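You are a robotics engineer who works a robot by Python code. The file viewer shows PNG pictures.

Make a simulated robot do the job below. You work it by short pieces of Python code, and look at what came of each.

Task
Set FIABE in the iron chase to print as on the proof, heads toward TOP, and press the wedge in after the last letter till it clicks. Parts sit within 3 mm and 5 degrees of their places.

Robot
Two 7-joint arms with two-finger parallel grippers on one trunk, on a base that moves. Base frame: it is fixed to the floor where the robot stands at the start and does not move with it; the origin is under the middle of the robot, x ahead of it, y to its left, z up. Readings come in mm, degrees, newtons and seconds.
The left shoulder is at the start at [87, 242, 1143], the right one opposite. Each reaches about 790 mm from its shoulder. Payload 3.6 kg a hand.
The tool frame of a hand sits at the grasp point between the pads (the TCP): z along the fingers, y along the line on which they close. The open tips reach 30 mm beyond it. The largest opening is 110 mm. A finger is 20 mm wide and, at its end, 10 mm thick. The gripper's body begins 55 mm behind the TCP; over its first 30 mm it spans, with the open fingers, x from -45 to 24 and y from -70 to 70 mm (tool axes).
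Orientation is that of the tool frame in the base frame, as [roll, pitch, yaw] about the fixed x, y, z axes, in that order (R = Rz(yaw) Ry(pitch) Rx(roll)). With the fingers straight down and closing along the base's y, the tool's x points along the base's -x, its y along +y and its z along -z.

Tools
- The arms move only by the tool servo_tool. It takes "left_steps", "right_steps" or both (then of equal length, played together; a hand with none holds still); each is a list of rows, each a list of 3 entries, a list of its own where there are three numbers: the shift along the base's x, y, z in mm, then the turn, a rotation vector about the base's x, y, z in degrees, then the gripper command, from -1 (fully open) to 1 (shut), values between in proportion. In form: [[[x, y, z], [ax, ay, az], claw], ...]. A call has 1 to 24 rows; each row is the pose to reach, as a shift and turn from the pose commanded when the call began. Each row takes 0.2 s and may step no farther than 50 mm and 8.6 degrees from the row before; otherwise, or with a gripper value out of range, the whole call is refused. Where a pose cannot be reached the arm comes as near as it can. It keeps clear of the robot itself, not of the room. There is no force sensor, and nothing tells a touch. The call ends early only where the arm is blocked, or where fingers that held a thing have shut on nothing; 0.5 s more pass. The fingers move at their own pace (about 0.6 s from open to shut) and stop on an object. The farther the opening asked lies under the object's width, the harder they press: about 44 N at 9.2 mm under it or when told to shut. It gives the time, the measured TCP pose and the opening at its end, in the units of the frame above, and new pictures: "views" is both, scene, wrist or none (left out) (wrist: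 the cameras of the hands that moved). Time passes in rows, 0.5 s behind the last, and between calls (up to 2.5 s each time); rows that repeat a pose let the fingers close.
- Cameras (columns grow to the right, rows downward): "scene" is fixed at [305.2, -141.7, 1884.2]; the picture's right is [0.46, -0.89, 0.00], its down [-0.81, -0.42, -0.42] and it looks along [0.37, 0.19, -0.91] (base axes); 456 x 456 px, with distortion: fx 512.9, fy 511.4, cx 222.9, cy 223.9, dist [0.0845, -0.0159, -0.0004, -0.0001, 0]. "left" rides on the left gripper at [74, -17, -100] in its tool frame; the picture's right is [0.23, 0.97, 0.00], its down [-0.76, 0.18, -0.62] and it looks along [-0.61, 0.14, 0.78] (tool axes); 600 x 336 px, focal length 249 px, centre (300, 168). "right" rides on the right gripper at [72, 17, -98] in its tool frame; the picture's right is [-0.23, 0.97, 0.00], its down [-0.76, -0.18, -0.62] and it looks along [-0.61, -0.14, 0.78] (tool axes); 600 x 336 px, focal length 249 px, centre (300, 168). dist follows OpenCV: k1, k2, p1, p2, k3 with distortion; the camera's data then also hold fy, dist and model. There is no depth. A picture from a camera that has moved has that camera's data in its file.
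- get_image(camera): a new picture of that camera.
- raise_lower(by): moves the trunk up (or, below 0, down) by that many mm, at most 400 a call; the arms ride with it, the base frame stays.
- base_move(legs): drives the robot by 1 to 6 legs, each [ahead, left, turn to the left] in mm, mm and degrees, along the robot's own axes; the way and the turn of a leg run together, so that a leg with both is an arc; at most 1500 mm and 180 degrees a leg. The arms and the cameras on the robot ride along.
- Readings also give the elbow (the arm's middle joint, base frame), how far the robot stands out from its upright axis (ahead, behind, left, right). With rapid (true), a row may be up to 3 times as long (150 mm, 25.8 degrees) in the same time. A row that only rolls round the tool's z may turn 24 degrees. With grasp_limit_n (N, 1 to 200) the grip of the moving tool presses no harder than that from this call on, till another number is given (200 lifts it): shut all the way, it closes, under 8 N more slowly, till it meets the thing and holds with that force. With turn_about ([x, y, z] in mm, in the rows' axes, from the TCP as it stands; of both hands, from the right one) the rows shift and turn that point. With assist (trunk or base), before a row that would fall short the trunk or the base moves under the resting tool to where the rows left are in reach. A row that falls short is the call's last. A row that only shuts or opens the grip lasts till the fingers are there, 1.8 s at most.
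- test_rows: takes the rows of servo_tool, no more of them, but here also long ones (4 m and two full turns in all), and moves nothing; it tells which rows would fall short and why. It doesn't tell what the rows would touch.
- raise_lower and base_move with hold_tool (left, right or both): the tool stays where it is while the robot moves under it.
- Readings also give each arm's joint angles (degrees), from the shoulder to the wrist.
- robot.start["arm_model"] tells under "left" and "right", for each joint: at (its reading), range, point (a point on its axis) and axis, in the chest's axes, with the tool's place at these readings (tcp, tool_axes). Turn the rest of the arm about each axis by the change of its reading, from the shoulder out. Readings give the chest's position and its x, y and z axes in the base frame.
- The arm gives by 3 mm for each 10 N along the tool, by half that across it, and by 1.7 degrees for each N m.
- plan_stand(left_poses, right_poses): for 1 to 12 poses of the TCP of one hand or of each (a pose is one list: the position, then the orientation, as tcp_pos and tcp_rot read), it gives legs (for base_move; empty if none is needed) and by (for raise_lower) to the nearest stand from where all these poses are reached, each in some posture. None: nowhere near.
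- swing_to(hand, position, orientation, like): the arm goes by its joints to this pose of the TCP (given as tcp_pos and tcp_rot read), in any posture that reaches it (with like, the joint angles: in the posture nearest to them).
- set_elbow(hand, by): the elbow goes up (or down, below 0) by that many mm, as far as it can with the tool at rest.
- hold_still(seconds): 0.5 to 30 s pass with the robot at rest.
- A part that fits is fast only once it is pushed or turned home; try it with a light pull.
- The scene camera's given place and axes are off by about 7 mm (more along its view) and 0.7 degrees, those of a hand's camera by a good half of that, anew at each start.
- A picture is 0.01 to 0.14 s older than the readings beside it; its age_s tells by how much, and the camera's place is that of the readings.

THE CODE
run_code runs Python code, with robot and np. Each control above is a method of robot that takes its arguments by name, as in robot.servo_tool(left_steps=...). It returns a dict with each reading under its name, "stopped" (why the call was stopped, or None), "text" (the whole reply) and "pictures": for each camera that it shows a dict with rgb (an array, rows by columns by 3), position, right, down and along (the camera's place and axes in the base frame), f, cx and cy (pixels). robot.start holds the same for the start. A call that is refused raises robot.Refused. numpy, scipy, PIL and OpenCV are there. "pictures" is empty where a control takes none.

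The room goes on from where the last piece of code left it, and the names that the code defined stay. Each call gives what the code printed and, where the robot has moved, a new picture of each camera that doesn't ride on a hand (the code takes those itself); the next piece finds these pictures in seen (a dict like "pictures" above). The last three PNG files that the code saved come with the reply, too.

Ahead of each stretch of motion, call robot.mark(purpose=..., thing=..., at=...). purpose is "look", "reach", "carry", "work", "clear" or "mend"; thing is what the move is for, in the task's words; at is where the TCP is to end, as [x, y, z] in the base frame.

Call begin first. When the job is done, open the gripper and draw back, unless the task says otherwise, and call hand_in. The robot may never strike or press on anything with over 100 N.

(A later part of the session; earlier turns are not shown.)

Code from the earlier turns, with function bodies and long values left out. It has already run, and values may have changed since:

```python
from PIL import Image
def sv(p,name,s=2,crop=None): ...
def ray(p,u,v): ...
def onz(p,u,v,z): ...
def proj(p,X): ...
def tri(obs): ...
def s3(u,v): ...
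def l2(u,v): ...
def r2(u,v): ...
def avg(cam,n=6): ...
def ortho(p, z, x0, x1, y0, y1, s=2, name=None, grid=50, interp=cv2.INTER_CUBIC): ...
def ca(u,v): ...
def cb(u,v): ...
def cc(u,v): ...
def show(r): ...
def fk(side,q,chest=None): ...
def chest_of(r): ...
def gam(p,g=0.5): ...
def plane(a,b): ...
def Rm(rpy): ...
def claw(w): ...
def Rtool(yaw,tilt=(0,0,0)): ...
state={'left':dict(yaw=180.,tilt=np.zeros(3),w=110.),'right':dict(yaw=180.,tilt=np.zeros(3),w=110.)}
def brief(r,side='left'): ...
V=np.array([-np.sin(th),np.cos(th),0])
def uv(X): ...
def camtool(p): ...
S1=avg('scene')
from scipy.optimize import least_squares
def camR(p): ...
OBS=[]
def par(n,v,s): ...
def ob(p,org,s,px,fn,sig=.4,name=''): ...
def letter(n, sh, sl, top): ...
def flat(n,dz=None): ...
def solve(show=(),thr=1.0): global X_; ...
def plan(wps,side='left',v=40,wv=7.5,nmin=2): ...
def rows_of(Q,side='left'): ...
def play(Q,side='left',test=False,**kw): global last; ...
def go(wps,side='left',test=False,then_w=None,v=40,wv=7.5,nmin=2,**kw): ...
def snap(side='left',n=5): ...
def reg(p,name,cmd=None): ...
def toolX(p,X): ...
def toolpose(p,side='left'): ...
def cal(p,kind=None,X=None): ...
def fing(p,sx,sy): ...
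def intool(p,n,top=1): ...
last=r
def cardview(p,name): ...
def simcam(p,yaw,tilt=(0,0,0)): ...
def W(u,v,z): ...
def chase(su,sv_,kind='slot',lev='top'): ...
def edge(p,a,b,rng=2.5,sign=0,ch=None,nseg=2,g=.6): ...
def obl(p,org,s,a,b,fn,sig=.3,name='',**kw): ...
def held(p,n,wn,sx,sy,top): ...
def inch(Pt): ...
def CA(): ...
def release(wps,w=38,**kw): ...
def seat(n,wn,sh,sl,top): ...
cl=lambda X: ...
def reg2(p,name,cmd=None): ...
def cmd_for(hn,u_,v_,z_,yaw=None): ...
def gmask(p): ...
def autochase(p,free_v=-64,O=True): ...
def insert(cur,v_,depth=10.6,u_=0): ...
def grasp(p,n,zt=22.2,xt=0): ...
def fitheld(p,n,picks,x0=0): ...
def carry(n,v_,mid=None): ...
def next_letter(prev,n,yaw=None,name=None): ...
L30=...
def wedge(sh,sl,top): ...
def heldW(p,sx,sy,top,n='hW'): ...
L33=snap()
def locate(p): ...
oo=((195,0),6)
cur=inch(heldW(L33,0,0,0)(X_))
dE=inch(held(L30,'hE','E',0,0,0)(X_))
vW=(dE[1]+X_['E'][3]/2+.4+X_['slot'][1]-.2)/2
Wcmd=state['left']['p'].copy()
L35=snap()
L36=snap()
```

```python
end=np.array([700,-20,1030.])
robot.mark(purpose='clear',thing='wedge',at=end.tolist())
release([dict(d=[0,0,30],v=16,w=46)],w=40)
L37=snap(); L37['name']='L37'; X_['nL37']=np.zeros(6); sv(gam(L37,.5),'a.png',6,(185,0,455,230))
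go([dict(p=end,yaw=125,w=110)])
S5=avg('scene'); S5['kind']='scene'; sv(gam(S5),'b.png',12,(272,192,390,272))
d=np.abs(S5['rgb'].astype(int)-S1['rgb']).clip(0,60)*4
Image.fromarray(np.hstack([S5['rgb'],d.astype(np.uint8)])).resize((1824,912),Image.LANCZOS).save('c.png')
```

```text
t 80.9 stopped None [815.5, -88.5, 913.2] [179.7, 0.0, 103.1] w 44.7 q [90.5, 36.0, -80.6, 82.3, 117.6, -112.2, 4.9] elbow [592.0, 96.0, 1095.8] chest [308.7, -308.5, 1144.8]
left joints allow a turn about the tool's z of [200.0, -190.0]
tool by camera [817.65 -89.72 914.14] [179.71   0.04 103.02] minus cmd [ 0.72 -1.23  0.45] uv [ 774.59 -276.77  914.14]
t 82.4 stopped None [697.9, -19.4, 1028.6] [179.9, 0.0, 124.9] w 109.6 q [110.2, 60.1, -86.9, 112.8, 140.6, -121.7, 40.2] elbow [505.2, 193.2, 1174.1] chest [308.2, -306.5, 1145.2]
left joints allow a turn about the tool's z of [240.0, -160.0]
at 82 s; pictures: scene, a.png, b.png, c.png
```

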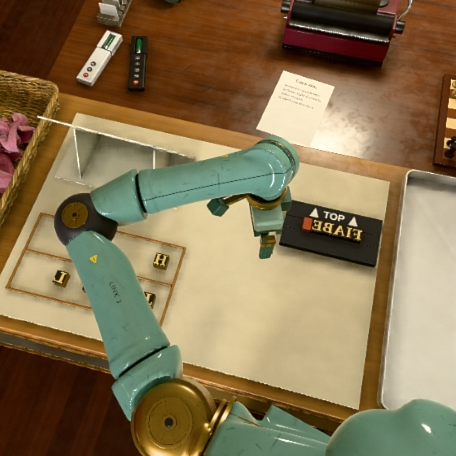

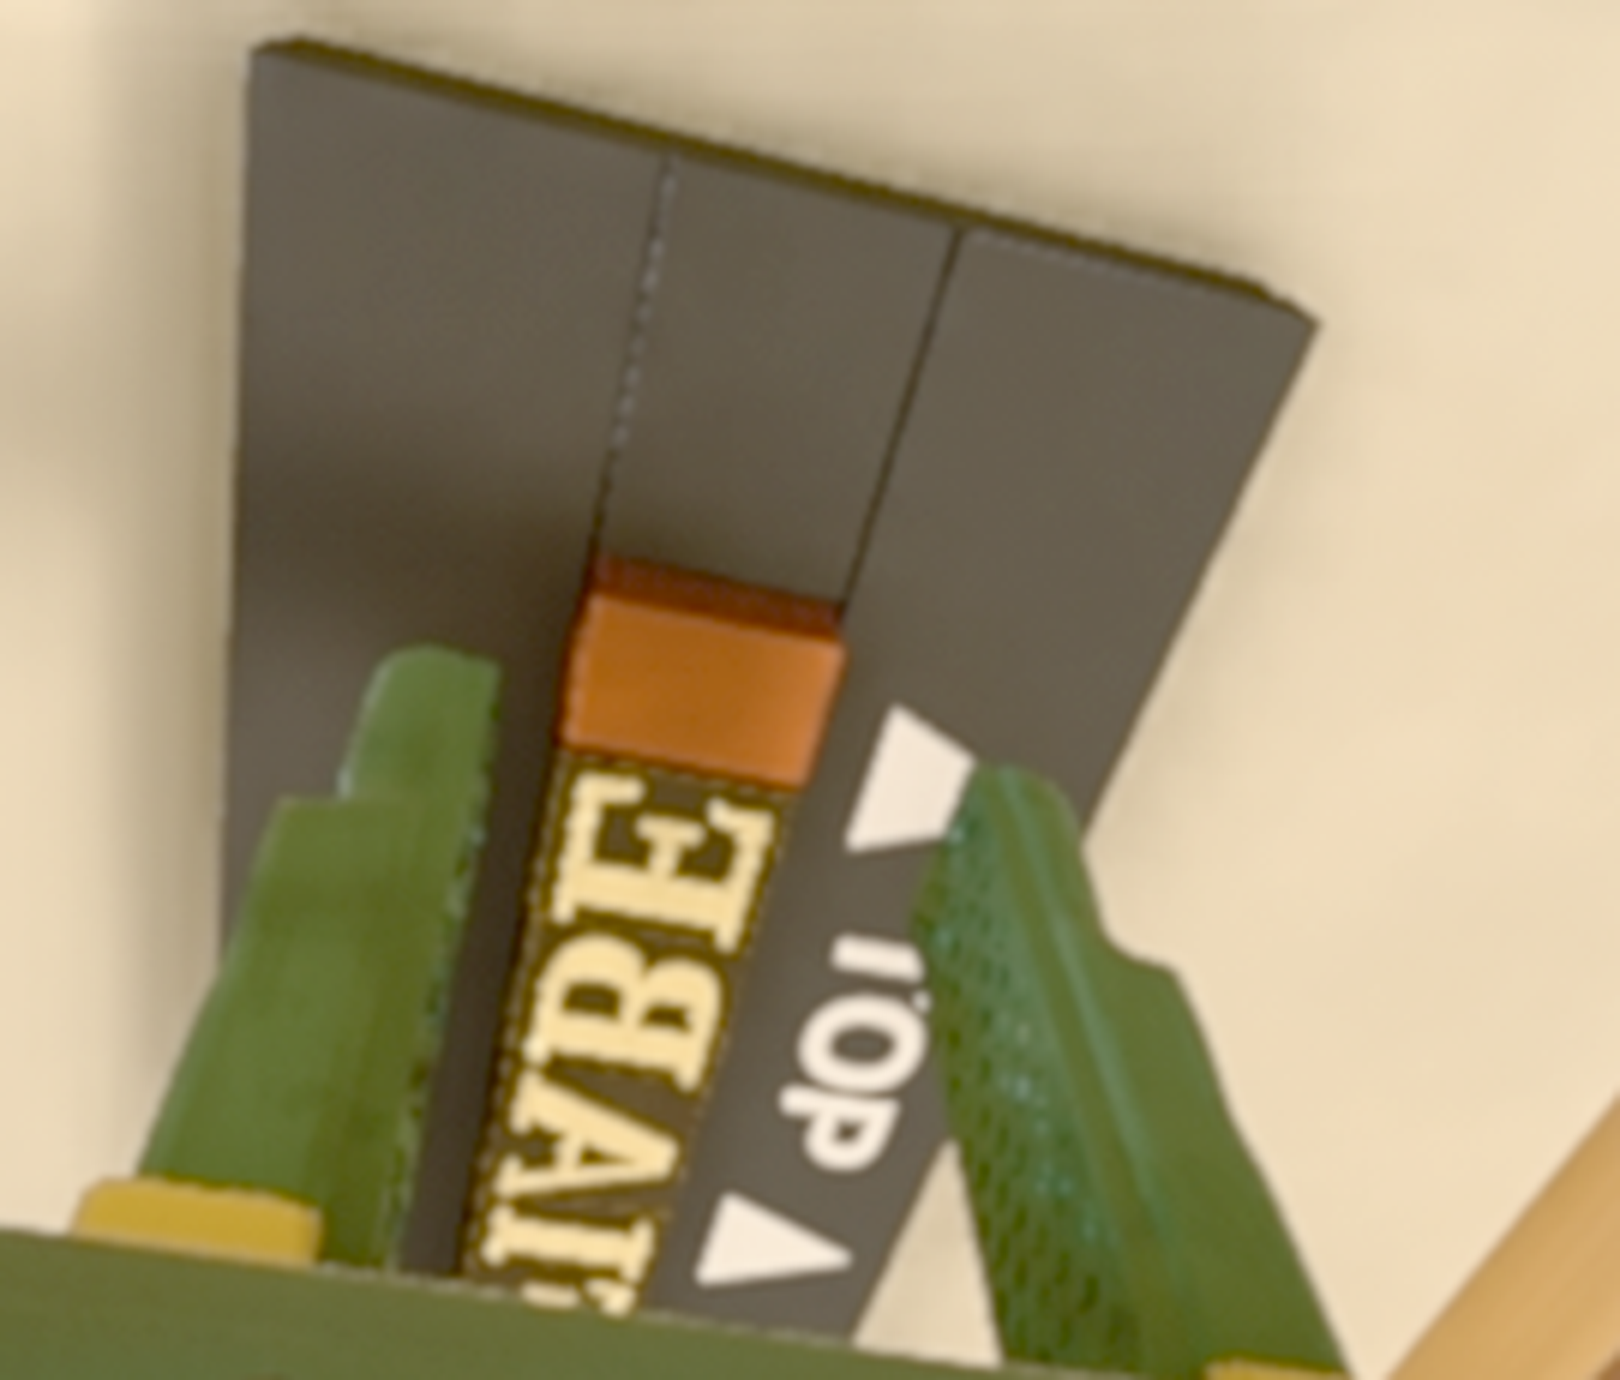

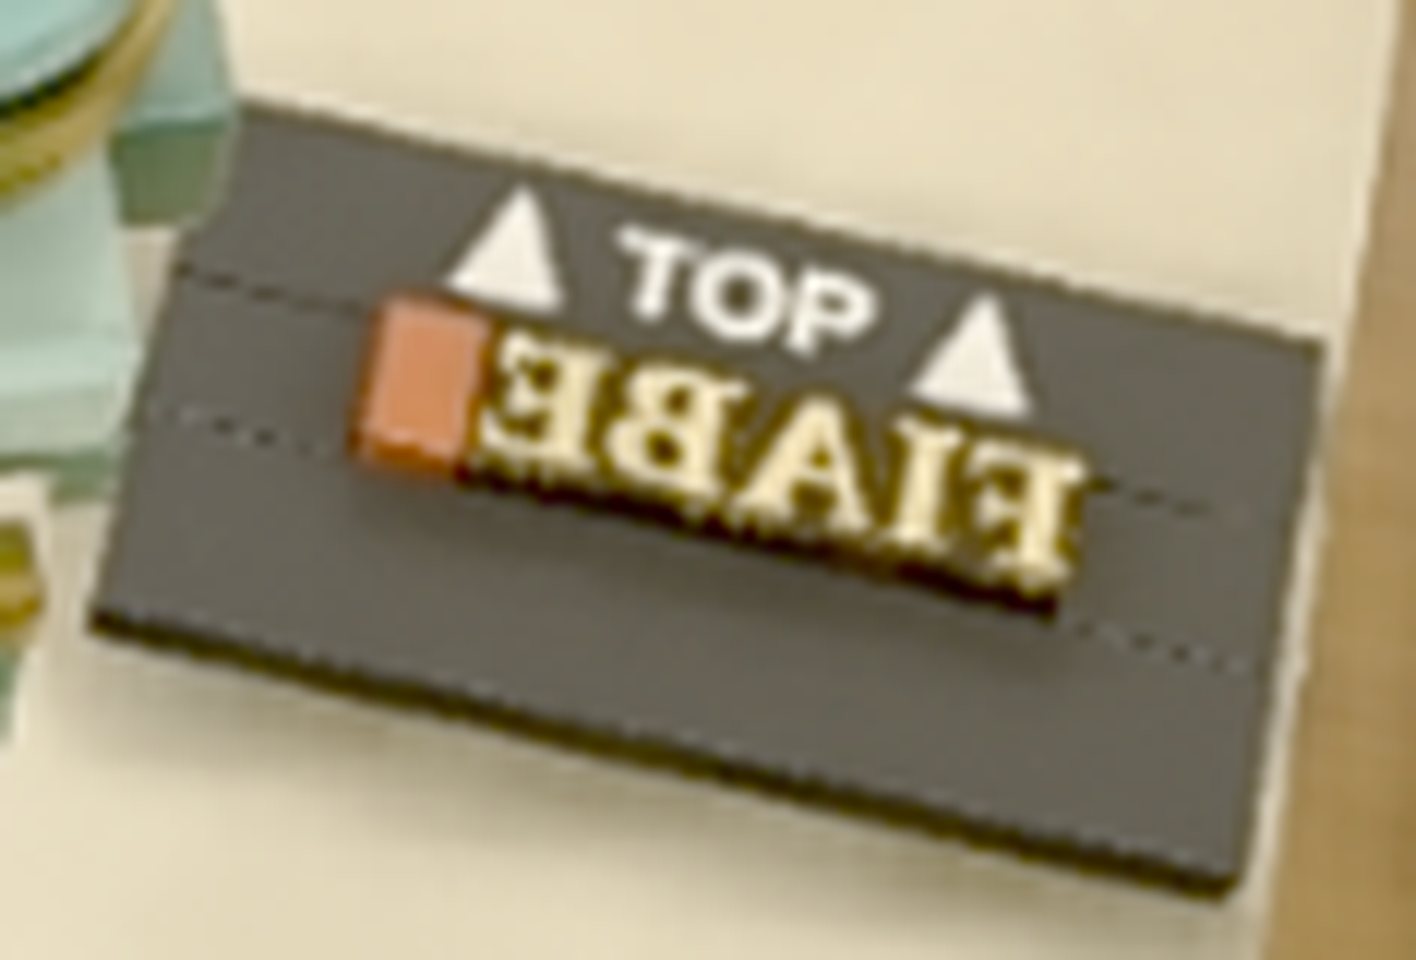

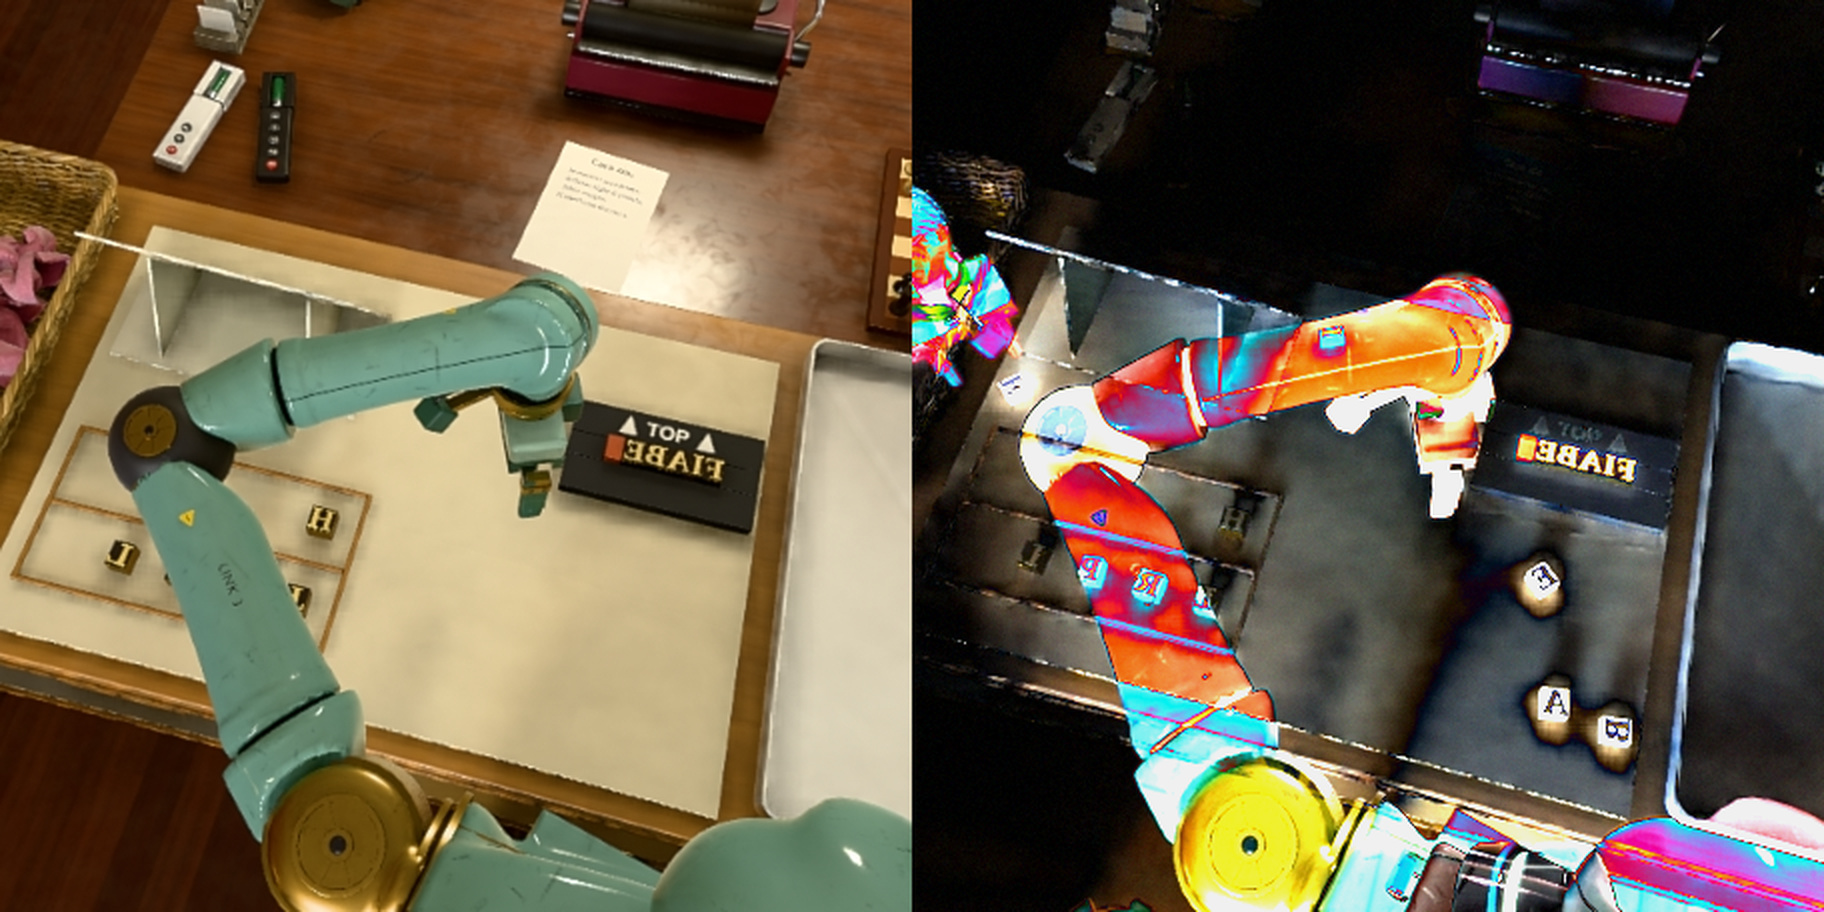

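Request:
hand_in()

```text
Handed in.
```

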